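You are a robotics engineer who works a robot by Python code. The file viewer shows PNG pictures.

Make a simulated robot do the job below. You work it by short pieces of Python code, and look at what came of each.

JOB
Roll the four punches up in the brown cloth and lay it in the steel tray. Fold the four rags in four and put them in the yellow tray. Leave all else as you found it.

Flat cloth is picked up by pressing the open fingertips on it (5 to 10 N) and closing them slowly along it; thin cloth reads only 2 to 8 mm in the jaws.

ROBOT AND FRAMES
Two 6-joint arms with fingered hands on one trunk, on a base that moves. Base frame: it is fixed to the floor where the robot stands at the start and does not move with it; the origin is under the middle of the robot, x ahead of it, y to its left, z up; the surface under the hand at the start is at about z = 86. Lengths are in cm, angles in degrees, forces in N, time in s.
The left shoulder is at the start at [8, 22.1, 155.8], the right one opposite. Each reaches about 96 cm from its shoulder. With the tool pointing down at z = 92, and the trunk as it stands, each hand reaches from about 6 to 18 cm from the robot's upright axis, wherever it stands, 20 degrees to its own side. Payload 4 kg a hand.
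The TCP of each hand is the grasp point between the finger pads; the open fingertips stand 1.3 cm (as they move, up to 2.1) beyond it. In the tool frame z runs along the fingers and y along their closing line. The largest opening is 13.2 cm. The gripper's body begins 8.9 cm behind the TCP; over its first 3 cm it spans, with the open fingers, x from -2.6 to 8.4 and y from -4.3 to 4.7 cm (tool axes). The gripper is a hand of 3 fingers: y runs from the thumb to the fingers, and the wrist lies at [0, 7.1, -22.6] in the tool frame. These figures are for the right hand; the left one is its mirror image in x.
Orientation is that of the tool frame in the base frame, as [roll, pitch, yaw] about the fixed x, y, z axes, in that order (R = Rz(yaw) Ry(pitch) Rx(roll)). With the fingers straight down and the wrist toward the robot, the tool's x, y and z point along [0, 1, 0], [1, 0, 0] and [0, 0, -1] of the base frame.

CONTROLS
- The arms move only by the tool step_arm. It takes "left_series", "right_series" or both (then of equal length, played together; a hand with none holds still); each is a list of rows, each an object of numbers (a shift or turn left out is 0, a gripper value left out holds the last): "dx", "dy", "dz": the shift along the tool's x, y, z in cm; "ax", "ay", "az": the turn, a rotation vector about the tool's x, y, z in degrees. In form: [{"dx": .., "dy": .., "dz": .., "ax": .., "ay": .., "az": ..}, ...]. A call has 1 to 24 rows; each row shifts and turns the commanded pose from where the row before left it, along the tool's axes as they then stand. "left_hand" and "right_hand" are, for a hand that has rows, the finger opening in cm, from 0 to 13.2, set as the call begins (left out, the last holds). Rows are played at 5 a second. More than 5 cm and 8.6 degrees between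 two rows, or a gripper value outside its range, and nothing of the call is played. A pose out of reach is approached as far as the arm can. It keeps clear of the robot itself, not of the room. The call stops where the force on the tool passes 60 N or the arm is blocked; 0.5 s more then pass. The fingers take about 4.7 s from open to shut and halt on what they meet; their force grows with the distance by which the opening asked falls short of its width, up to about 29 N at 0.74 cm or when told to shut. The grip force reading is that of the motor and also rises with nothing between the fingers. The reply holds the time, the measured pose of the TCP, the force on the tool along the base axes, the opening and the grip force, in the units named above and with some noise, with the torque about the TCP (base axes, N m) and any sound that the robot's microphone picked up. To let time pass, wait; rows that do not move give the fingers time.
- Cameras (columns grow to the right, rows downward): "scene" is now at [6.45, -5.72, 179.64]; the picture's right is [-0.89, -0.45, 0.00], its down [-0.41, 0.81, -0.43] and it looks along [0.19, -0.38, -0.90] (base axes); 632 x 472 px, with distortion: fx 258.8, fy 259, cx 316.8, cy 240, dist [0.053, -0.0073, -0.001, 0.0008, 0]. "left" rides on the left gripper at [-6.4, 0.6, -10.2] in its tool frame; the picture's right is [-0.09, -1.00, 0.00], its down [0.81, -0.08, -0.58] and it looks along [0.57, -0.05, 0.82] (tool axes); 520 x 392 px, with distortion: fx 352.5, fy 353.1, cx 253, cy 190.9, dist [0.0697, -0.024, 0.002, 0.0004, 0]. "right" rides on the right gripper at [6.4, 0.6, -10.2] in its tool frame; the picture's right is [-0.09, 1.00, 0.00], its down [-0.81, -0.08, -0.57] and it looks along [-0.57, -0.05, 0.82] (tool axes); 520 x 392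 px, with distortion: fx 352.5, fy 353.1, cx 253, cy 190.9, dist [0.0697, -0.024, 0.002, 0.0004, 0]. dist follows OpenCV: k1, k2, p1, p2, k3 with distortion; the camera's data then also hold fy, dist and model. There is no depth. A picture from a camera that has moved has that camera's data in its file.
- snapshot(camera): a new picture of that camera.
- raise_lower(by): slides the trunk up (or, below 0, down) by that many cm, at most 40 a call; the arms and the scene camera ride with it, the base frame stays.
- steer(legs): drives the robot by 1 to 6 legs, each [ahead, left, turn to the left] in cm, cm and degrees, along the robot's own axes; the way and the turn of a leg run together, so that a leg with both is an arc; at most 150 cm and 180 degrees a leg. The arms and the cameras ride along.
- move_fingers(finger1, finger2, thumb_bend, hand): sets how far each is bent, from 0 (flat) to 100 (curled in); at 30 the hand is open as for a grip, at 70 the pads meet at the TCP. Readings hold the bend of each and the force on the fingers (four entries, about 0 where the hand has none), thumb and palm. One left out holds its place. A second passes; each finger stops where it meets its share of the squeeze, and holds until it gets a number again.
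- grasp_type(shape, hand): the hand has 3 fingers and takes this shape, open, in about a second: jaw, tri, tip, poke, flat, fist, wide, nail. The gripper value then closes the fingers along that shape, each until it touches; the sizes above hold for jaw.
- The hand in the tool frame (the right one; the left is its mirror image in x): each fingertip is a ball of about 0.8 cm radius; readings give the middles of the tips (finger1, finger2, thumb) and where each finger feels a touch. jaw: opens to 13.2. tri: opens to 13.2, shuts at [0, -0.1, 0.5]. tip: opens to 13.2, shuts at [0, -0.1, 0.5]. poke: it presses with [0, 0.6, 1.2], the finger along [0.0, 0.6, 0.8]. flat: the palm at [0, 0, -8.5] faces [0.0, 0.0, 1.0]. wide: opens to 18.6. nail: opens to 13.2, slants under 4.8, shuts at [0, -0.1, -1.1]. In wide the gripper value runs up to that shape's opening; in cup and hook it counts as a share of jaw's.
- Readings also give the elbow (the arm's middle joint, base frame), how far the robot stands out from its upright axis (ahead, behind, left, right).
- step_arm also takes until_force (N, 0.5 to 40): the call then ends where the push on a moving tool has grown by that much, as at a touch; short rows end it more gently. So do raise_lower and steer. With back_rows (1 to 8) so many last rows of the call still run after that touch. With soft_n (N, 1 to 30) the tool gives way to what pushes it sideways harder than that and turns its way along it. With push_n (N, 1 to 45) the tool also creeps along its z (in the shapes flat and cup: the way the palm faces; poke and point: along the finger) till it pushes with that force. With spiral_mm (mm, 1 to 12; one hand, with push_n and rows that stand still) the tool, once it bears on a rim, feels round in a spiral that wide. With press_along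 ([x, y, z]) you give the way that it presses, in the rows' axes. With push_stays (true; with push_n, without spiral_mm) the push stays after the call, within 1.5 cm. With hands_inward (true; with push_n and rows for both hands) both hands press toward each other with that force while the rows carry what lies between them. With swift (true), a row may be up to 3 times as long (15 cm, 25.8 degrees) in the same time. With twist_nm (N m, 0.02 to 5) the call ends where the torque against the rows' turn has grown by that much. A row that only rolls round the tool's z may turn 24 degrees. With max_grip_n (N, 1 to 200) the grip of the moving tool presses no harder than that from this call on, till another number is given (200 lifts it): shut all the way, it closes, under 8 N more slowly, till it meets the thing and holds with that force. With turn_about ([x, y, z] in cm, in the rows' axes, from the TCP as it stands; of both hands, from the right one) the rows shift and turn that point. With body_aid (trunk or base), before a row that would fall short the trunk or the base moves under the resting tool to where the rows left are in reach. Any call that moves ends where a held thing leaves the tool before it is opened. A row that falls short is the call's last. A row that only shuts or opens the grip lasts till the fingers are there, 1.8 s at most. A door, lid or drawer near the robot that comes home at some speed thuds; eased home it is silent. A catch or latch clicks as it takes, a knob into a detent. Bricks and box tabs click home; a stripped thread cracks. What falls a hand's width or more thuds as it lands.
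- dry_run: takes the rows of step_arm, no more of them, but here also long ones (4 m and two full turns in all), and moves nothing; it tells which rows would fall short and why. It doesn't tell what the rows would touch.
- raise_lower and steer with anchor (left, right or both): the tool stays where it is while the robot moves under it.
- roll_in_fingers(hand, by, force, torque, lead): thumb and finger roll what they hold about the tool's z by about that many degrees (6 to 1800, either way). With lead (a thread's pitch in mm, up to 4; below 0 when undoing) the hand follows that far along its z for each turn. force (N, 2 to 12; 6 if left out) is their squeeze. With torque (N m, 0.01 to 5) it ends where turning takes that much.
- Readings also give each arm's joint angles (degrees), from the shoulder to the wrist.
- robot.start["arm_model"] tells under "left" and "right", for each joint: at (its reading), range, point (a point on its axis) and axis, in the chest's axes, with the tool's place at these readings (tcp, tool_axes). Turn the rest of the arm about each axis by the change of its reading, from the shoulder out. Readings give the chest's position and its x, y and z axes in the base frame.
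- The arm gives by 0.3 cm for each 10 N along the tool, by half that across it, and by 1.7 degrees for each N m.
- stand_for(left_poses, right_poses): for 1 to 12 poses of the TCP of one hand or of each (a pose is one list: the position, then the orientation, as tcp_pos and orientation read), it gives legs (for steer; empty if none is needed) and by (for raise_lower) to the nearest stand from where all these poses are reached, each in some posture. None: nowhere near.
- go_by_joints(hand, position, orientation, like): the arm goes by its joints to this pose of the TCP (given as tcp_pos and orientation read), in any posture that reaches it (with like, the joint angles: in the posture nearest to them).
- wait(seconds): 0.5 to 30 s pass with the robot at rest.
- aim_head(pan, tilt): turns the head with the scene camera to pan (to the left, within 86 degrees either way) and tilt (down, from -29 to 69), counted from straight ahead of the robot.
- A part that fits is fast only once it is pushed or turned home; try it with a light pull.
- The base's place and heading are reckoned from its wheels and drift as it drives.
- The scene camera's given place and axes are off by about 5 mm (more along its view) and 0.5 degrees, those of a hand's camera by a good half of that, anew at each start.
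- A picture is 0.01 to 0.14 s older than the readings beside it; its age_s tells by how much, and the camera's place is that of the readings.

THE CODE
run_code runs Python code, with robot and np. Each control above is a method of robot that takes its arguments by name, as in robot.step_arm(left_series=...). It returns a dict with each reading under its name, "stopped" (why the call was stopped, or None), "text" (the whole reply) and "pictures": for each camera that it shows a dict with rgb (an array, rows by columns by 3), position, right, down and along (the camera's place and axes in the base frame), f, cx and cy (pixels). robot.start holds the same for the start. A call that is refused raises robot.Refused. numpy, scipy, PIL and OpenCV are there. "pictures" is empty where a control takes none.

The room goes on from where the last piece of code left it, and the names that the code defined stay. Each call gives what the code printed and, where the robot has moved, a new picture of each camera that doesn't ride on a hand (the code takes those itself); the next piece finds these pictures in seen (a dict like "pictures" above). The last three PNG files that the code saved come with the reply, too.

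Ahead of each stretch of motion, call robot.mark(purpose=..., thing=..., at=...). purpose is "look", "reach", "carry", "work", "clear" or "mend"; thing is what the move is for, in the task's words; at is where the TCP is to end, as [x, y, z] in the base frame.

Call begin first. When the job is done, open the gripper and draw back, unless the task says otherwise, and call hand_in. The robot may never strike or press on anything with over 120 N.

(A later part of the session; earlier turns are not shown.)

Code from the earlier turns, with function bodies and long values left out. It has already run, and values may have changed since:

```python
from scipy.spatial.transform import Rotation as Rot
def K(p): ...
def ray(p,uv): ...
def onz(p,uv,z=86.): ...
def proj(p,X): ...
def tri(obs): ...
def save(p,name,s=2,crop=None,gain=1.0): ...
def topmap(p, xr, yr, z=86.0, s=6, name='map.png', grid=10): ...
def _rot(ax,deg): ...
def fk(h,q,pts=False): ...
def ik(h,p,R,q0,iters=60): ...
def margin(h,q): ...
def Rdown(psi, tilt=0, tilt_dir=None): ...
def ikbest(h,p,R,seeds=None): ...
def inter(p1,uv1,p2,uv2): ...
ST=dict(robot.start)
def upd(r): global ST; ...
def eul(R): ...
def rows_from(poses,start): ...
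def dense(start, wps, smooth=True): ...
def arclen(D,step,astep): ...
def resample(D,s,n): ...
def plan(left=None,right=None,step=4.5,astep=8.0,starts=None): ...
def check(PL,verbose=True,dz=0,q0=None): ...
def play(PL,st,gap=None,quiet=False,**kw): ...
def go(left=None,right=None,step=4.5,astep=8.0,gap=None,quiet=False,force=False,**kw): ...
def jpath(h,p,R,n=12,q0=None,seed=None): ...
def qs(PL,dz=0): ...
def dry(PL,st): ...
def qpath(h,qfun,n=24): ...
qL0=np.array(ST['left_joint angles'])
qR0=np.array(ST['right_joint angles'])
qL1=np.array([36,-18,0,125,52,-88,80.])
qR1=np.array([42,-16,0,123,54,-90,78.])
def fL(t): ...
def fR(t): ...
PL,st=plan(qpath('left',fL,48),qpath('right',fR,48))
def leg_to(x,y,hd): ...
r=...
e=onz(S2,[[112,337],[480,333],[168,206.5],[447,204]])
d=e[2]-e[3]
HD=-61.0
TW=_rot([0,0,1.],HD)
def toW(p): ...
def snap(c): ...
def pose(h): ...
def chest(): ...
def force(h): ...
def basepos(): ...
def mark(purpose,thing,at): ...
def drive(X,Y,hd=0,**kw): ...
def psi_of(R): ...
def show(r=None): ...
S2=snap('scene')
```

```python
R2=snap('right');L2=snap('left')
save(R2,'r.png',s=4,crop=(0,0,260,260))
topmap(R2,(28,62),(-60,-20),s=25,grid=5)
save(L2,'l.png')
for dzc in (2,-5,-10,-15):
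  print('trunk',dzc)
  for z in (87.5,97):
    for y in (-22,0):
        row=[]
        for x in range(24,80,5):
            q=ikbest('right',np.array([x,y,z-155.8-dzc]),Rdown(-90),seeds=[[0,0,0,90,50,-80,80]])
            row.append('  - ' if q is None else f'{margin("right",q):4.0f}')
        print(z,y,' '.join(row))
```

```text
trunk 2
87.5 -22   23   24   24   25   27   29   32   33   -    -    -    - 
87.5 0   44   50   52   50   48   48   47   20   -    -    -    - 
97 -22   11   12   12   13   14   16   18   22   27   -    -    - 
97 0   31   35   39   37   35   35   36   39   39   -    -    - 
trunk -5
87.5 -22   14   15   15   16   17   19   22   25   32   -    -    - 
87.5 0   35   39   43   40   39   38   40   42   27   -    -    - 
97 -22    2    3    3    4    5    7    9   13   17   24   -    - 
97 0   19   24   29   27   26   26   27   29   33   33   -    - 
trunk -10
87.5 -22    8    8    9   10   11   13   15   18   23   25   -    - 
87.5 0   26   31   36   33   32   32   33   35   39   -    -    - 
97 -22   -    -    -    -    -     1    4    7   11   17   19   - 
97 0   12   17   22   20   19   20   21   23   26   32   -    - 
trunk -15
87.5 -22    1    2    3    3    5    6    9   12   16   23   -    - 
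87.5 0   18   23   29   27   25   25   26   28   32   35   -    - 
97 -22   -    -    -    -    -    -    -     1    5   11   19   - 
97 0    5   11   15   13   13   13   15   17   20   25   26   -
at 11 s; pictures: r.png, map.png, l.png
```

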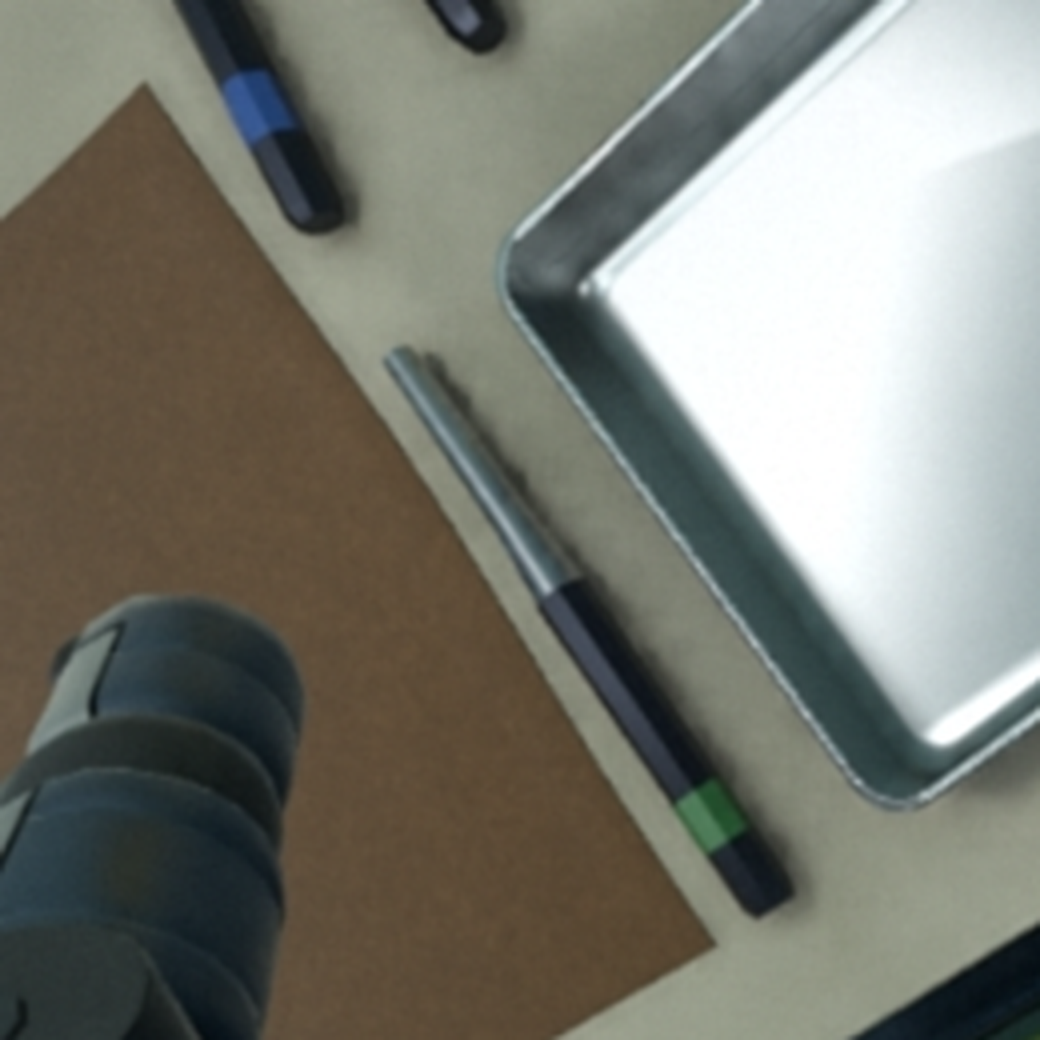

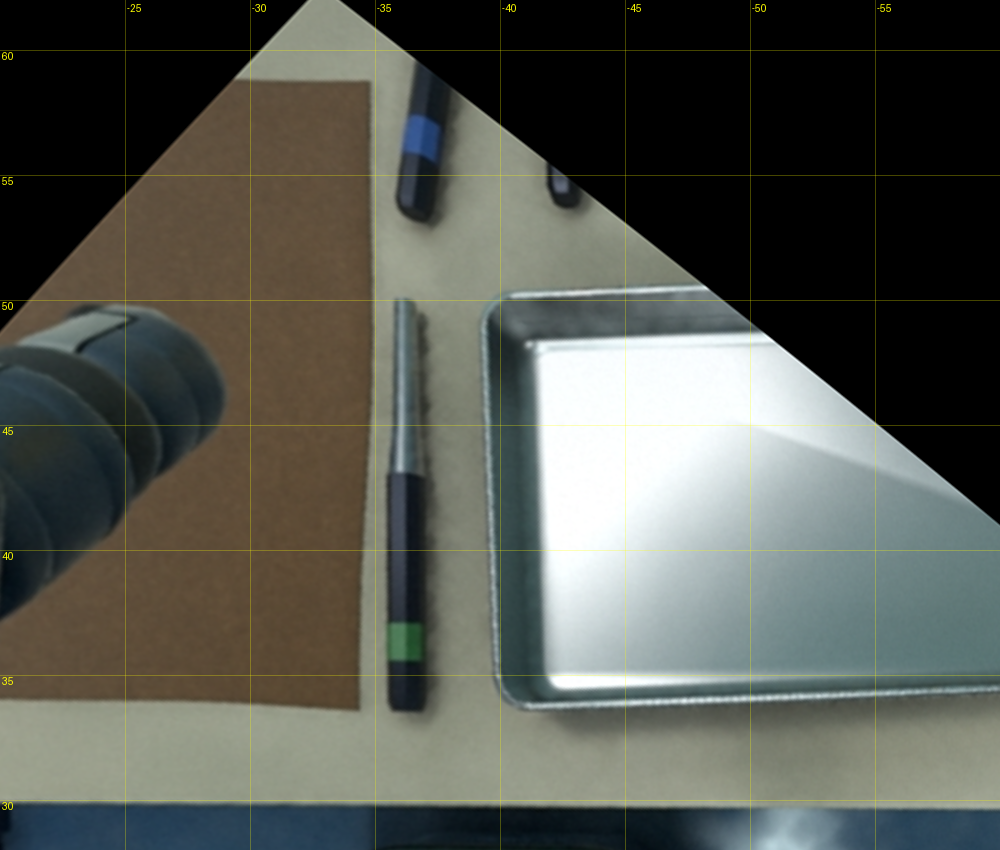

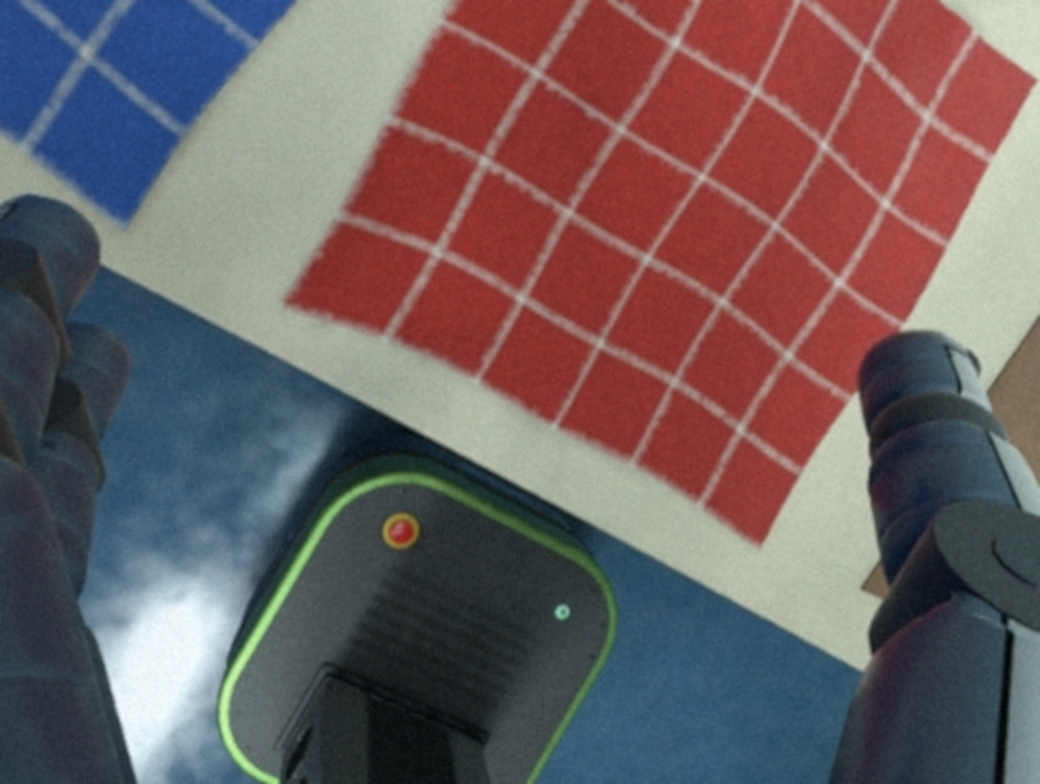

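```python
print(basepos())
for z in (28,32,36):
    print(z,tri([(L2,[200,265]),(R2,[225.5,314.5])]),onz(L2,[[165,333],[243,370],[178,347],[235,372]],z))
print(tri([(L2,[165,333]),(R2,[267,376])]),tri([(L2,[243,370]),(R2,[345,337])]))
print('col top',ray(L2,[[185,391],[235,391]]),L2['position'])
print('legs',onz(S2,[[414,364],[211,364]],0))
print('tray rim',tri([(S2,[387.5,280]),(R2,[129,60])]),tri([(S2,[396,316.5]),(R2,[222,201])]))
print('cloth',tri([(S2,[366.8,261.2]),(R2,[36.3,20.6])]),tri([(S2,[374.5,319.3]),(R2,[179,235.5])]),tri([(S2,[307.3,319.3]),(L2,[431,294.5])]))
```

```text
[ -7.74 -12.65  -0.8 ]
28 (array([ 6.64,  0.75, 25.05]), [0.468476247327724, 0.46847624732772003]) [[-13.18   0.4   28.  ]
 [-14.21 -24.52  28.  ]
 [-15.3   -4.64  28.  ]
 [-15.6  -22.7   28.  ]]
32 (array([ 6.64,  0.75, 25.05]), [0.468476247327724, 0.46847624732772003]) [[-11.04   1.37  32.  ]
 [-12.03 -22.44  32.  ]
 [-13.07  -3.44  32.  ]
 [-13.36 -20.7   32.  ]]
36 (array([ 6.64,  0.75, 25.05]), [0.468476247327724, 0.46847624732772003]) [[ -8.91   2.35  36.  ]
 [ -9.85 -20.36  36.  ]
 [-10.84  -2.24  36.  ]
 [-11.12 -18.7   36.  ]]
(array([-13.96,  -0.08,  25.93]), [0.2818098694728966, 0.2818098694728863]) (array([-14.72, -25.67,  25.49]), [0.7552070314135969, 0.7552070314135922])
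col top [[-0.53 -0.31 -0.79]
 [-0.48 -0.41 -0.78]] [ 34.92  22.36 118.14]
legs [[ 33.22 -74.34   0.  ]
 [ 34.9   53.63   0.  ]]
tray rim (array([ 48.62, -41.18,  87.97]), [0.3768165843342342, 0.37681658433423565]) (array([ 33.78, -41.34,  88.62]), [0.2559576959390531, 0.2559576959390751])
cloth (array([ 58.46, -34.7 ,  85.77]), [0.3232027654775964, 0.3232027654775864]) (array([ 33.57, -34.28,  85.73]), [0.04653899202133104, 0.04653899202132564]) (array([33.53, -9.51, 85.61]), [0.28636155437574834, 0.28636155437575084])
at 11 s; pictures: none, as the robot has not moved
```

```python
mark("reach","the punches",[55,-58,106.4])
drive(13,-22,0)
upd(robot.aim_head(pan=0,tilt=68));show()
S3=snap('scene');R3=snap('right')
topmap(S3,(25,95),(-85,15),s=11)
save(R3,'r.png')
```

```text
base [ 12.45 -21.65   0.3 ] None
t=15.1 stop=None
 left [ 54.99  11.03 106.44] psi 117 z[ 0.46  0.08 -0.88] F[ 5.31 -3.63 -7.  ] gap 13.19 grip 0.1
 right [ 54.94 -57.84 106.45] psi -119 z[ 0.47 -0.09 -0.88] F[ 1.02 -3.31 -1.9 ] gap 13.19 grip 0.0
at 15 s; pictures: scene, map.png, r.png
```

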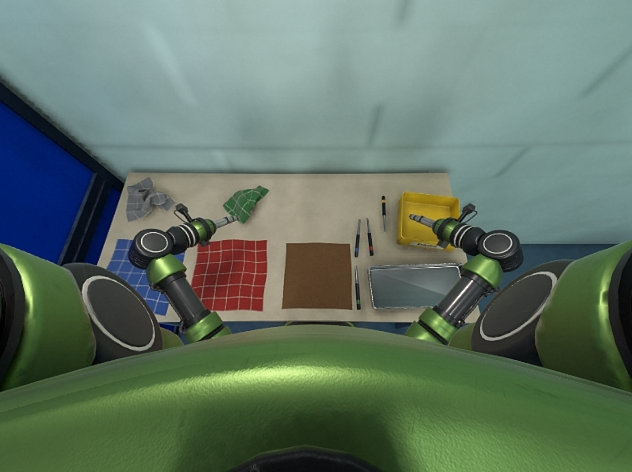

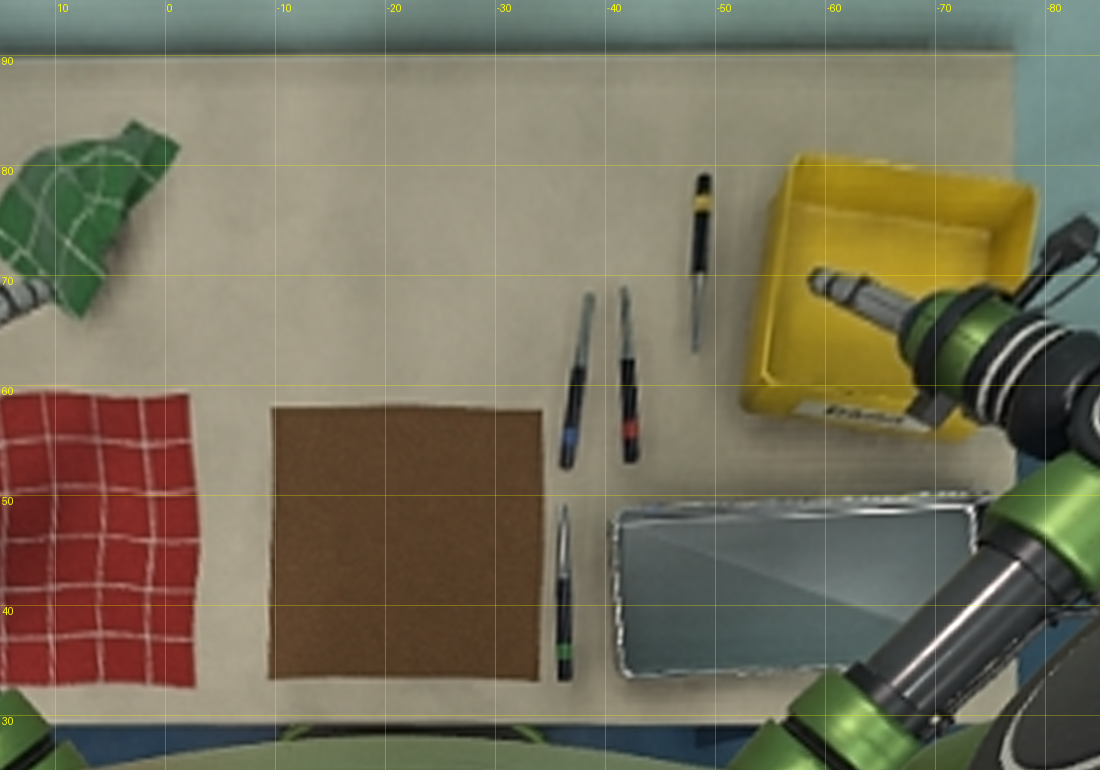

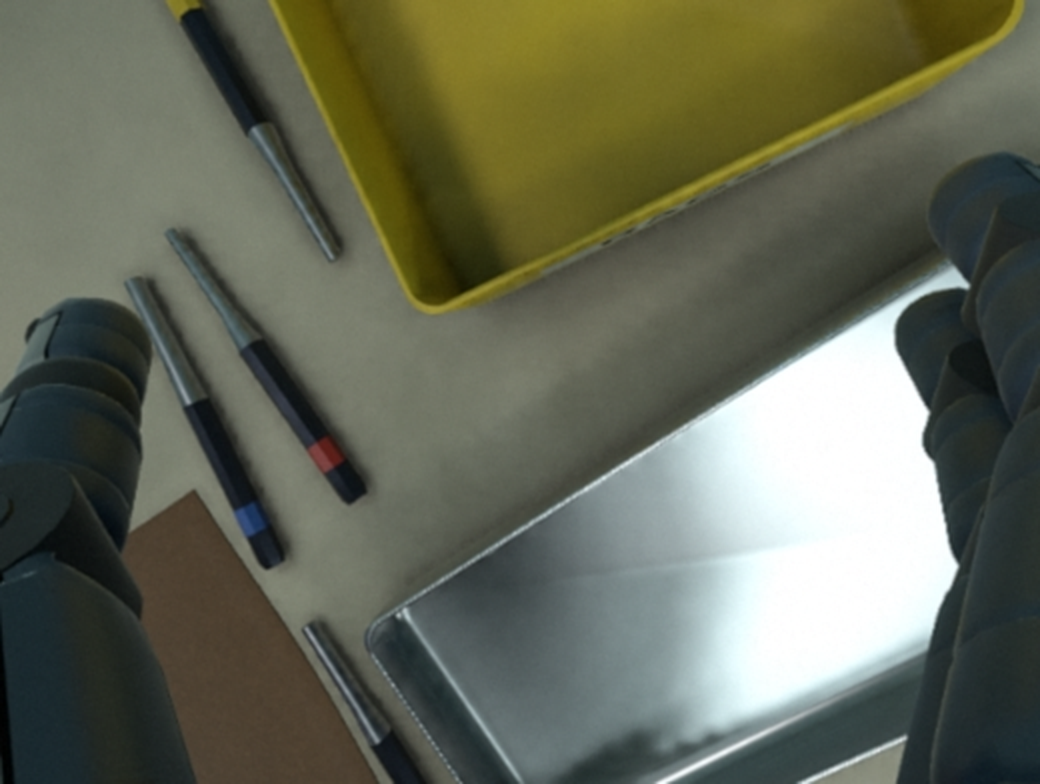

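```python
im=topmap(R3,(44,82),(-62,-28),z=86.55,s=26,grid=5)
P={'red':onz(R3,[[177.5,247],[126,171],[86,117]],86.55),'blue':onz(R3,[[136,281],[98.5,201],[67.5,141]],86.55),'yellow':onz(R3,[[93,4],[130,65],[167,128]],86.55),'green':onz(R3,[[190,369],[156,314]],86.55)}
for k in P: print(k,P[k])
print(tri([(R3,[213,155]),(S3,[402.3,237.2])]),tri([(R3,[511,12]),(S3,[460,241])]))
print(tri([(R3,[97,245]),(S3,[349.8,244])]))
save(S3,'s.png',s=6,crop=(340,175,490,320))
```

```text
red [[ 53.51 -42.58  86.55]
 [ 62.59 -42.44  86.55]
 [ 69.13 -42.09  86.55]]
blue [[ 52.87 -36.51  86.55]
 [ 61.8  -38.    86.55]
 [ 68.45 -38.89  86.55]]
yellow [[ 76.57 -49.16  86.55]
 [ 70.24 -48.9   86.55]
 [ 63.54 -48.53  86.55]]
green [[ 42.25 -36.27  86.55]
 [ 48.89 -36.38  86.55]]
(array([ 58.08, -52.65,  92.  ]), [0.13973393833435763, 0.1397339383343684]) (array([ 54.88, -70.93,  96.01]), [0.39884260991993004, 0.3988426099199272])
(array([ 58.01, -34.38,  85.6 ]), [0.31983514115324646, 0.3198351411532439])
at 15 s; pictures: map.png, s.png
```

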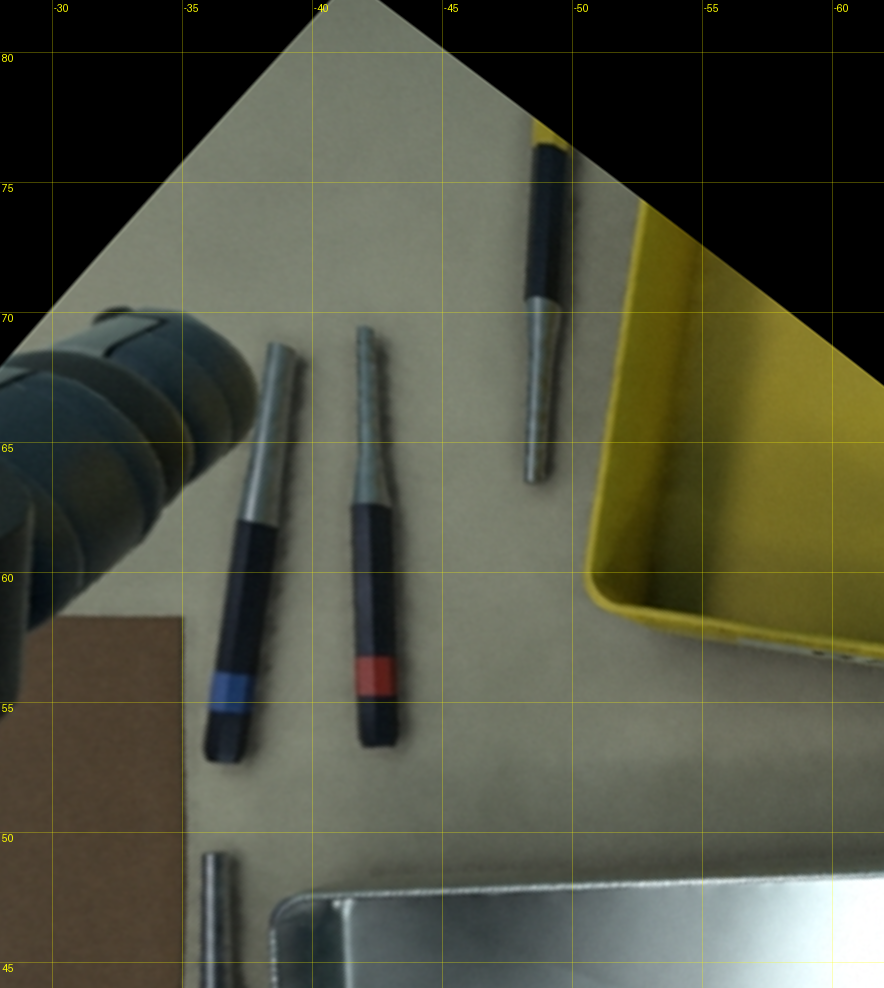

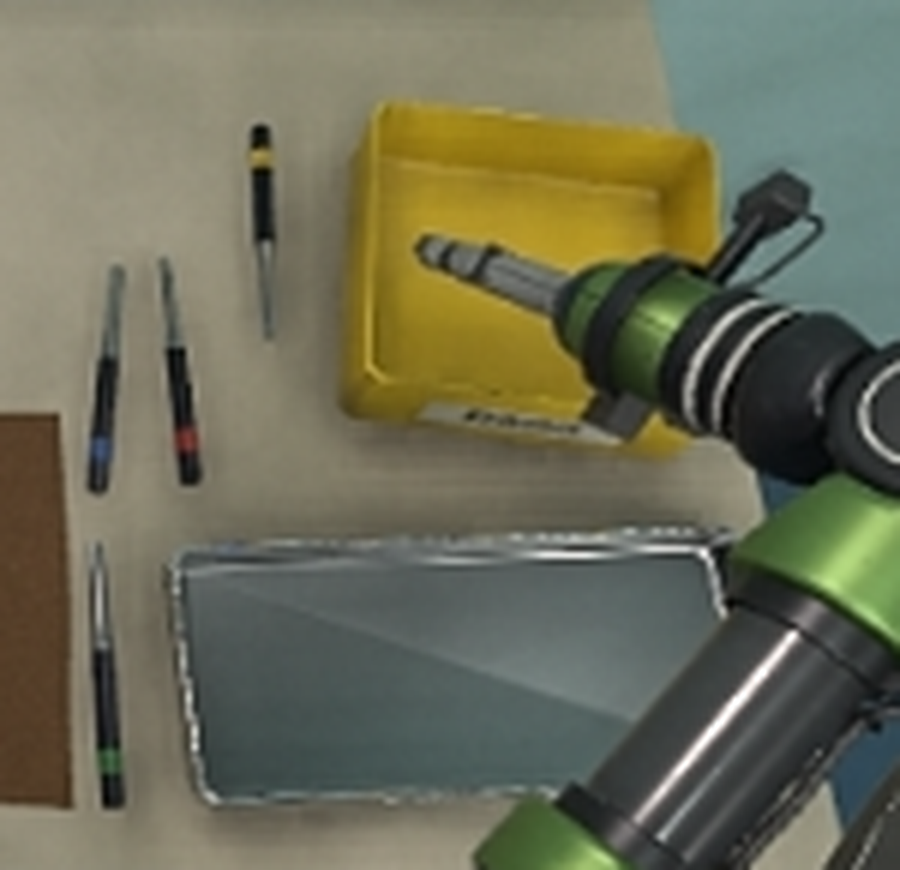

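```python
mark("reach","red-banded punch",[59.8,-42.45,88])
r=go(right=[([58.5,-46,100],Rdown(-95,6,0)),([59.8,-42.45,93],Rdown(-88.5))],step=2.0,astep=3.5,gap={'right':2.8})
print(ST['right_fingertips'],ST['chest position'])
R4=snap('right');save(R4,'r.png');topmap(R4,(44,70),(-56,-28),z=86.55,s=26,grid=5)
```

```text
t=19.2 stop=None
 left [ 55.    11.04 106.43] psi 117 z[ 0.46  0.08 -0.88] F[ 6.17 -4.34 -7.2 ] gap 13.19 grip 0.0
 right [ 59.82 -42.51  92.94] psi -89 z[-0. -0. -1.] F[ 1.1  -2.55 -0.9 ] gap 2.70 grip 0.0
[[1.23, 2.2, 0.6], [-1.13, 2.21, 0.62], [0.0, -2.38, 0.29]] [-12.92, -21.76, 155.83]
at 19 s; pictures: scene, r.png, map.png
```

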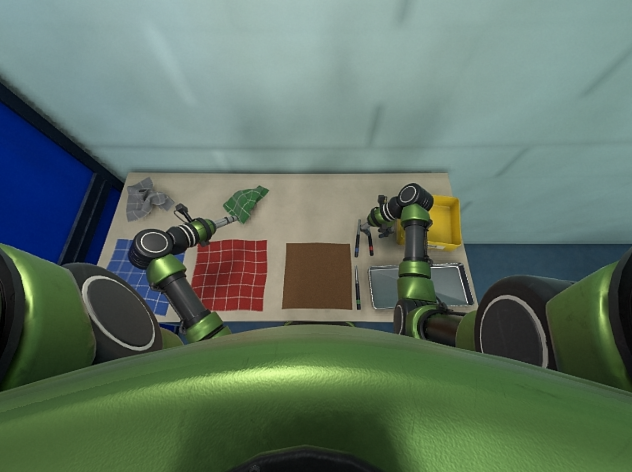

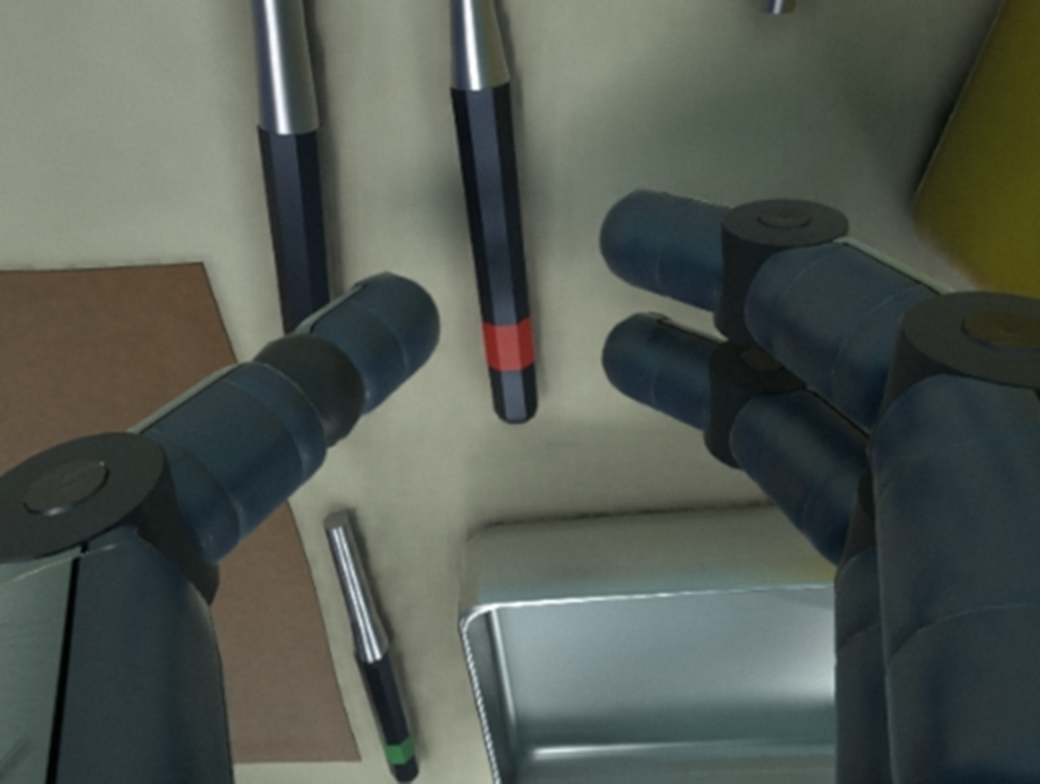

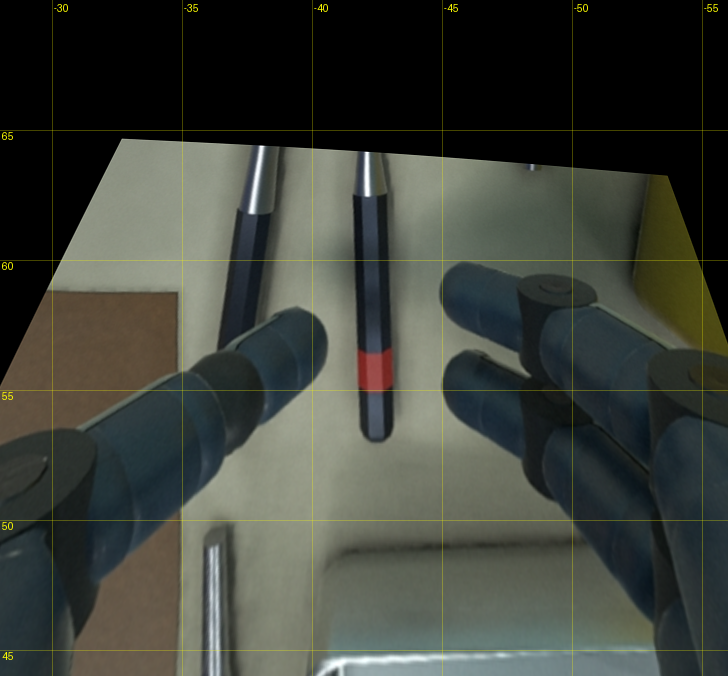

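```python
print(tri([(R3,[126,171]),(R4,[240,44])]),tri([(R3,[97,245]),(R4,[101.5,131.5])]))
def Rg(psi,l=3.5): return Rdown(psi,l,psi)
r=go(right=[([59.8,-42.4,88.2],Rg(-88.5))],step=1.6,quiet=True)
r=go(right=[([59.8,-42.4,86.4],None)],step=0.25,until_force=3)
print(ST['right_finger forces'],ST['right_fingertips'])
print(r['text'][-600:])
```

```text
(array([ 62.54, -42.3 ,  86.45]), [0.11434967405606784, 0.11434967405605594]) (array([ 58.32, -34.37,  85.71]), [0.05193402013692839, 0.0519340201369318])
t=21.9 stop=stopped in row 6 (right hand): the force on the tool changed by as much as was asked; the commanded pose now lies on the row's line, as far along as the tool got
 left [ 55.05  11.03 106.42] psi 117 z[ 0.46  0.08 -0.88] F[ 5.45 -3.37 -7.5 ] gap 13.19 grip 0.2
 right [ 59.87 -42.39  87.62] psi -89 z[ 0.01 -0.06 -1.  ] F[-0.06 -0.31  0.6 ] gap 2.70 grip 0.0
[0.0, 0.1, 0.0, 0.0, 1.0, 0.1] [[1.23, 2.2, 0.6], [-1.13, 2.21, 0.62], [0.0, -2.38, 0.29]]
ight_joint angles: [6.3, 3.2, 0.0, 79.8, 36.3, -88.6, 79.6]
right_elbow: [-26.1, -44.7, 118.6]
right joints allow a turn about the tool's z of: [80.0, -60.0]
trunk travel left (down, up): [-81.1, 2.9]
robot x, y, heading: [-12.9, -21.39, -60.7]
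stands out: [56.0, 29.0, 44.0, 32.0]
chest position: [-12.92, -21.8, 155.82]
chest axes: [[0.4877, -0.873, -0.0017], [0.873, 0.4877, 0.0001], [0.0007, -0.0015, 1.0]]
head pan, tilt: [0.0, 68.0]
stopped in row 6 (right hand): the force on the tool changed by as much as was asked; the commanded pose now lies on the row's line, as far along as the tool got
at 22 s; pictures: scene
```

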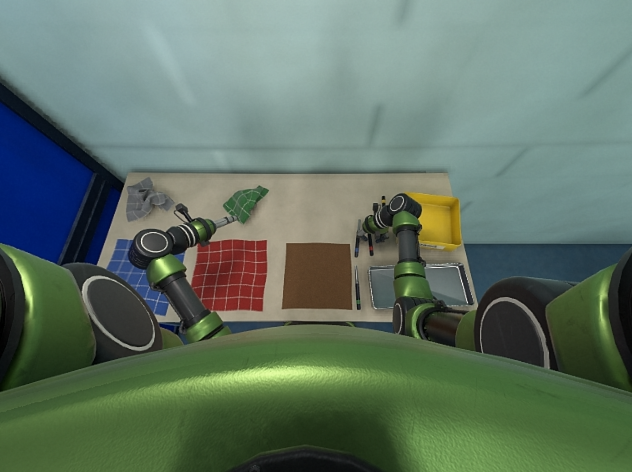

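```python
print(r['text'])
R5=snap('right');save(R5,'r.png')
```

```text
t: 21.9
left_tcp_pos: [36.33, -42.8, 106.42]
left_orientation: [-170.1, 26.2, 150.2]
left_contact_force: [-0.3, -6.4, -7.5]
left_ft_torque: [0.29, -0.32, 0.28]
left_finger_gap: 13.19
left_grip_force: 0.2
left_shape: jaw
left_bend: [30.0, 30.0, 30.0]
left_finger forces: [0.0, 0.0, 0.1, 0.1, 0.0, 0.0]
left_fingertips: [[-1.19, 7.36, 0.51], [1.2, 7.4, 0.51], [-0.02, -7.49, 0.39]]
left_joint angles: [36.1, -18.0, 0.0, 125.0, 52.1, -87.8, 79.8]
left_elbow: [2.9, -14.4, 119.0]
right_tcp_pos: [-8.05, -72.91, 87.62]
right_orientation: [176.6, -0.2, -59.5]
right_contact_force: [-0.3, -0.1, 0.6]
right_ft_torque: [-0.01, -0.02, 0.0]
right_finger_gap: 2.7
right_grip_force: 0.0
right_shape: jaw
right_bend: [61.0, 61.0, 62.0]
right_finger forces: [0.0, 0.1, 0.0, 0.0, 1.0, 0.1]
right_fingertips: [[1.23, 2.2, 0.6], [-1.13, 2.21, 0.62], [0.0, -2.38, 0.29]]
right_touch: [-, -, [-0.24, -2.53, 1.51]]
right_joint angles: [6.3, 3.2, 0.0, 79.8, 36.3, -88.6, 79.6]
right_elbow: [-26.1, -44.7, 118.6]
right joints allow a turn about the tool's z of: [80.0, -60.0]
trunk travel left (down, up): [-81.1, 2.9]
robot x, y, heading: [-12.9, -21.39, -60.7]
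stands out: [56.0, 29.0, 44.0, 32.0]
chest position: [-12.92, -21.8, 155.82]
chest axes: [[0.4877, -0.873, -0.0017], [0.873, 0.4877, 0.0001], [0.0007, -0.0015, 1.0]]
head pan, tilt: [0.0, 68.0]
stopped in row 6 (right hand): the force on the tool changed by as much as was asked; the commanded pose now lies on the row's line, as far along as the tool got
at 22 s; pictures: r.png
```

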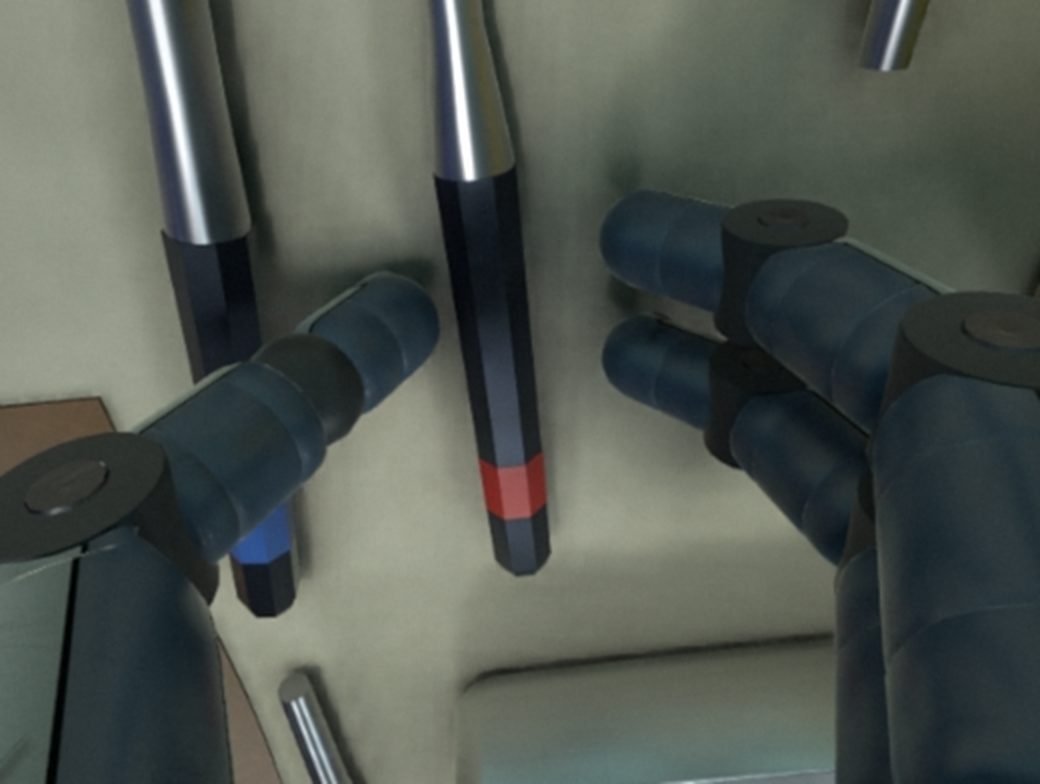

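```python
ZT=85.95
def still(hs,n,gap=None,quiet=False,**kw):
    a={h+'_series':[dict(dx=0.0)]*n for h in hs}
    for h in (gap or {}): a[h+'_hand']=gap[h]
    r=upd(robot.step_arm(**a,**kw))
    if not quiet: show()
    return r
def fing(h): print(h,'forces',ST[h+'_finger forces'],'tips',ST[h+'_fingertips'],'bend',ST[h+'_bend'],'touch',ST.get(h+'_touch'))
print(onz(R5,[[237,88],[257,245]],87.1))
r=still(['right'],5,gap={'right':0},max_grip_n=10,push_n=3);fing('right')
mark("carry","red-banded punch",[44.4,-26.9,88])
p,R=pose('right')
r=go(right=[(p+[0,0,3.2],Rg(-88.5))],step=0.8);fing('right')
save(snap('right'),'r.png')
```

```text
[[ 62.61 -42.21  87.1 ]
 [ 56.   -42.42  87.1 ]]
t=24.6 stop=None
 left [ 54.98  11.07 106.43] psi 117 z[ 0.46  0.08 -0.88] F[ 5.43 -3.81 -7.4 ] gap 13.19 grip 0.0
 right [ 59.84 -42.36  87.51] psi -89 z[ 0.01 -0.06 -1.  ] F[-0.4   0.11  2.  ] gap 0.96 grip 9.9
right forces [4.8, 4.7, 0.0, 0.0, 10.0, 0.0] tips [[1.26, 1.09, 0.52], [-1.3, 0.92, 0.46], [0.03, -1.64, 0.45]] bend [69.0, 69.0, 65.0] touch [[1.2, 0.41, 0.69], [-1.12, 0.4, 0.55], [-0.02, -1.0, 0.54]]
t=26.3 stop=None
 left [ 54.99  11.03 106.44] psi 117 z[ 0.46  0.08 -0.88] F[ 5.67 -3.6  -7.3 ] gap 13.19 grip 0.1
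 right [ 59.82 -42.36  90.6 ] psi -88 z[-0.   -0.06 -1.  ] F[ 0.   0.  -1.6] gap 0.93 grip 9.5
right forces [4.1, 4.1, 0.0, 0.0, 8.2, 0.1] tips [[1.26, 1.09, 0.52], [-1.24, 1.01, 0.5], [0.03, -1.64, 0.45]] bend [69.0, 69.0, 65.0] touch [[1.19, 0.42, 0.73], [-1.09, 0.38, 0.71], [-0.02, -0.93, 0.52]]
at 26 s; pictures: scene, r.png
```

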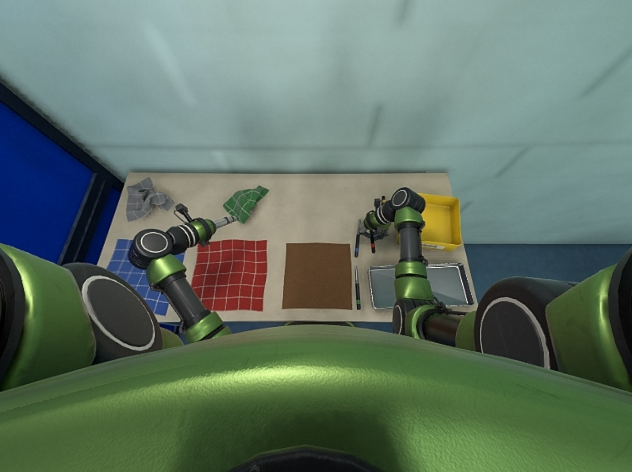

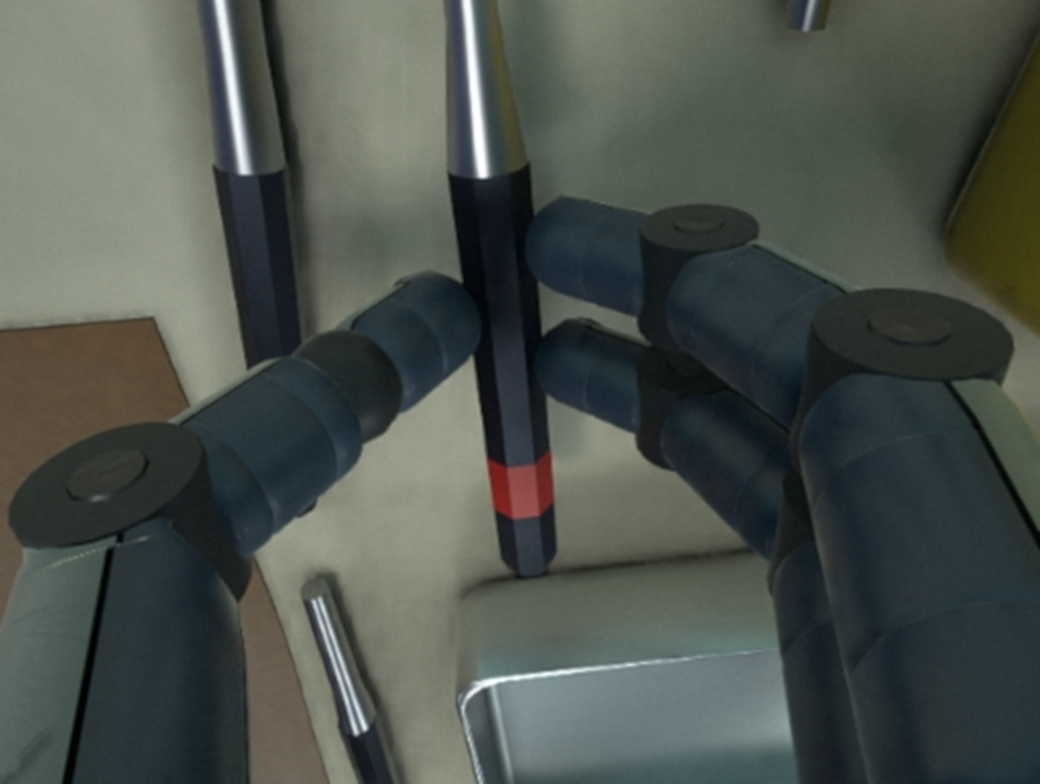

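```python
r=go(right=[([53,-34,92],Rg(-90)),([44.4,-27.2,90],None),([44.4,-27.2,88.4],None)],step=2.2,quiet=True)
r=go(right=[([44.4,-27.2,87.2],None)],step=0.2,until_force=3);fing('right')
mark("clear","red-banded punch",[44.4,-27.2,91])
r=still(['right'],2,gap={'right':2.6},quiet=True)
p,R=pose('right')
r=go(right=[(p+[0,0,3.5],None)],step=1.5)
R6=snap('right');save(R6,'r.png');topmap(R6,(30,60),(-44,-10),z=86.8,s=26,grid=5)
```

```text
t=30.3 stop=stopped in row 3 (right hand): the force on the tool changed by as much as was asked; the commanded pose now lies on the row's line, as far along as the tool got
 left [ 54.97  11.06 106.42] psi 117 z[ 0.46  0.08 -0.88] F[ 5.17 -3.67 -6.7 ] gap 13.19 grip 0.1
 right [ 44.4  -27.21  88.43] psi -90 z[ 0.   -0.07 -1.  ] F[-0.39 -0.7   2.4 ] gap 0.26 grip 5.5
right forces [1.3, 1.2, 0.0, 0.0, 1.2, 0.0] tips [[1.25, 0.42, 0.45], [-1.22, 0.39, 0.34], [0.0, -0.91, 0.23]] bend [72.0, 72.0, 68.0] touch [[1.04, 0.0, 1.25], [-1.2, 0.16, 1.2], [-0.06, -0.74, 1.05]]
t=32.7 stop=None
 left [ 54.98  11.06 106.43] psi 117 z[ 0.46  0.08 -0.88] F[ 5.62 -3.69 -6.7 ] gap 13.19 grip 0.0
 right [ 44.39 -27.3   91.83] psi -90 z[ 0.   -0.07 -1.  ] F[-0.45  0.02 -0.6 ] gap 2.64 grip 0.1
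at 33 s; pictures: scene, r.png, map.png
```

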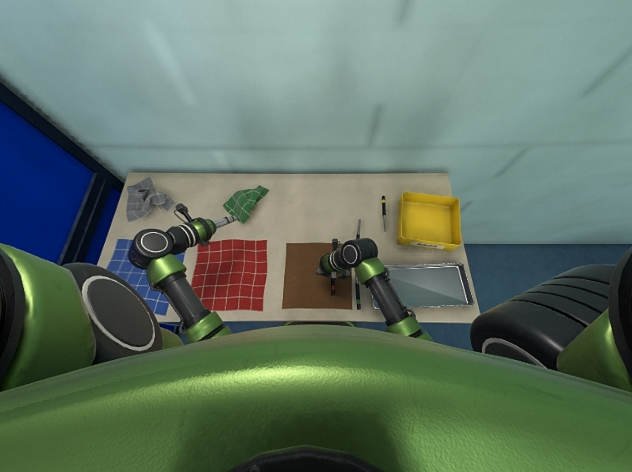

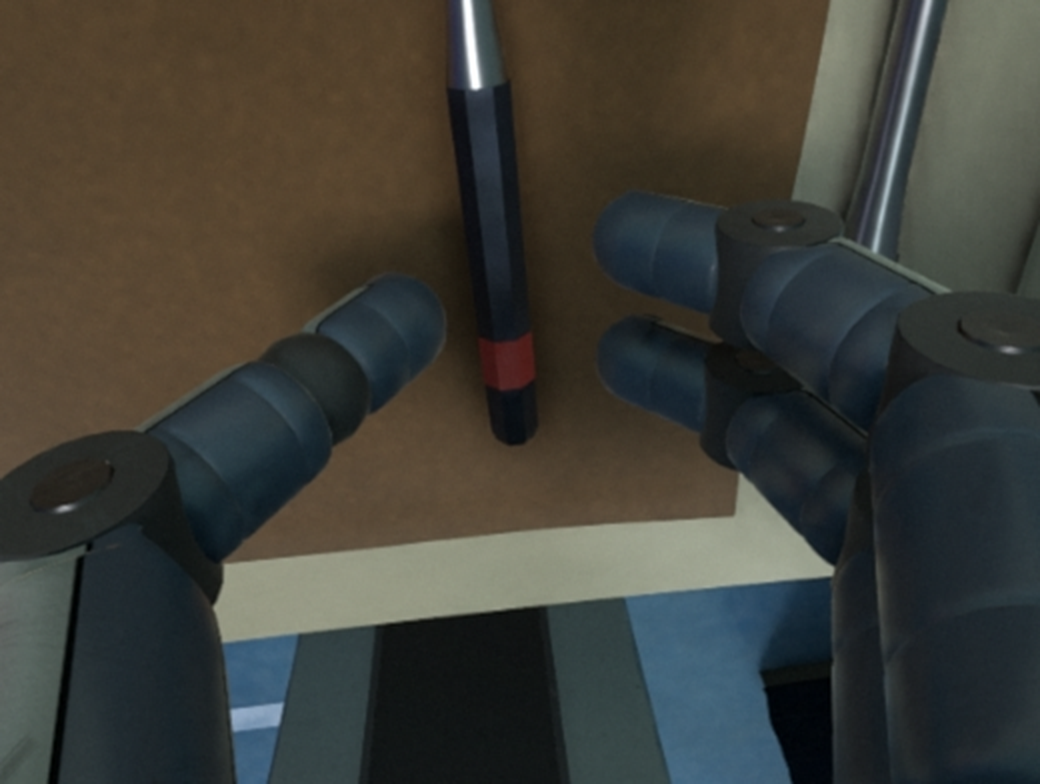

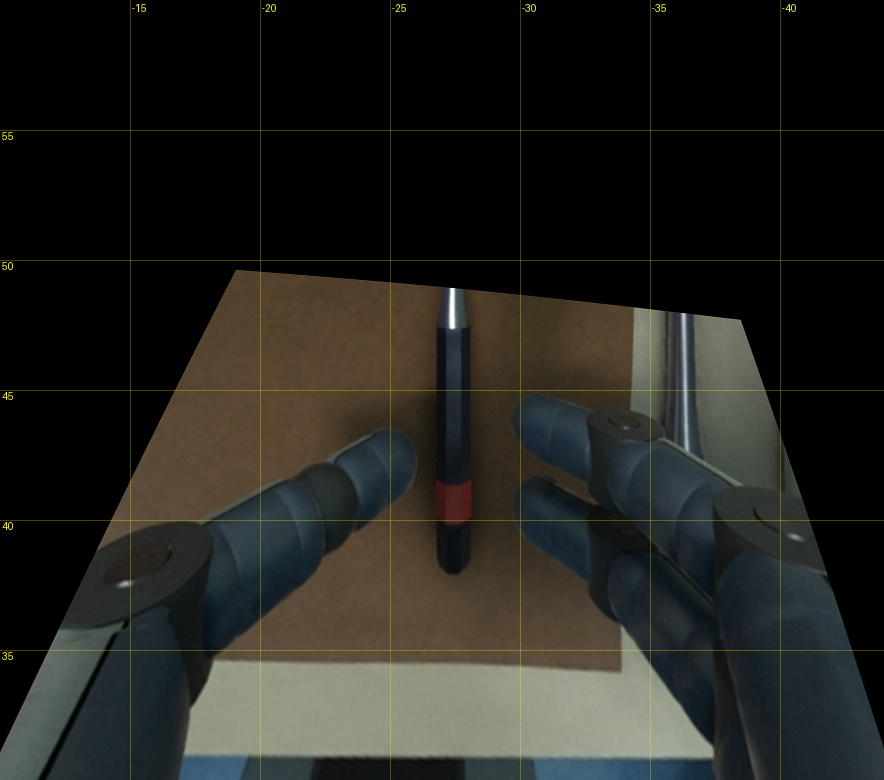

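```python
mark("reach","blue-banded punch",[59.7,-37.5,87])
r=upd(robot.grasp_type(shape='nail',hand='right'));fing('right')
r=go(right=[([52,-32.5,93.5],Rdown(-94)),([59.7,-37.5,91],Rdown(-98.7))],step=1.2,gap={'right':2.4},max_grip_n=200);fing('right')
R7=snap('right');save(R7,'r.png');topmap(R7,(44,70),(-50,-24),z=86.6,s=26,grid=5)
```

```text
right forces [0.0, 0.0, 0.0, 0.1, 0.0, 0.1] tips [[1.26, 7.22, 0.51], [-1.22, 7.21, 0.55], [-0.03, -7.28, 0.41]] bend [31.0, 31.0, 31.0] touch [[1.04, 0.0, 1.25], [-1.2, 0.16, 1.2], [-0.06, -0.74, 1.05]]
t=37.4 stop=None
 left [ 55.01  11.04 106.43] psi 117 z[ 0.46  0.08 -0.88] F[ 5.86 -4.28 -6.8 ] gap 13.19 grip 0.0
 right [ 59.77 -37.45  90.96] psi -98 z[ 0.    0.01 -1.  ] F[-0.22  0.01 -0.2 ] gap 2.35 grip 0.1
right forces [0.0, 0.1, 0.1, 0.0, 0.0, 0.0] tips [[1.18, 2.01, -1.02], [-1.19, 1.93, -1.05], [0.05, -2.03, -1.26]] bend [68.0, 68.0, 48.0] touch [[1.04, 0.0, 1.25], [-1.2, 0.16, 1.2], [-0.06, -0.74, 1.05]]
at 37 s; pictures: scene, r.png, map.png
```

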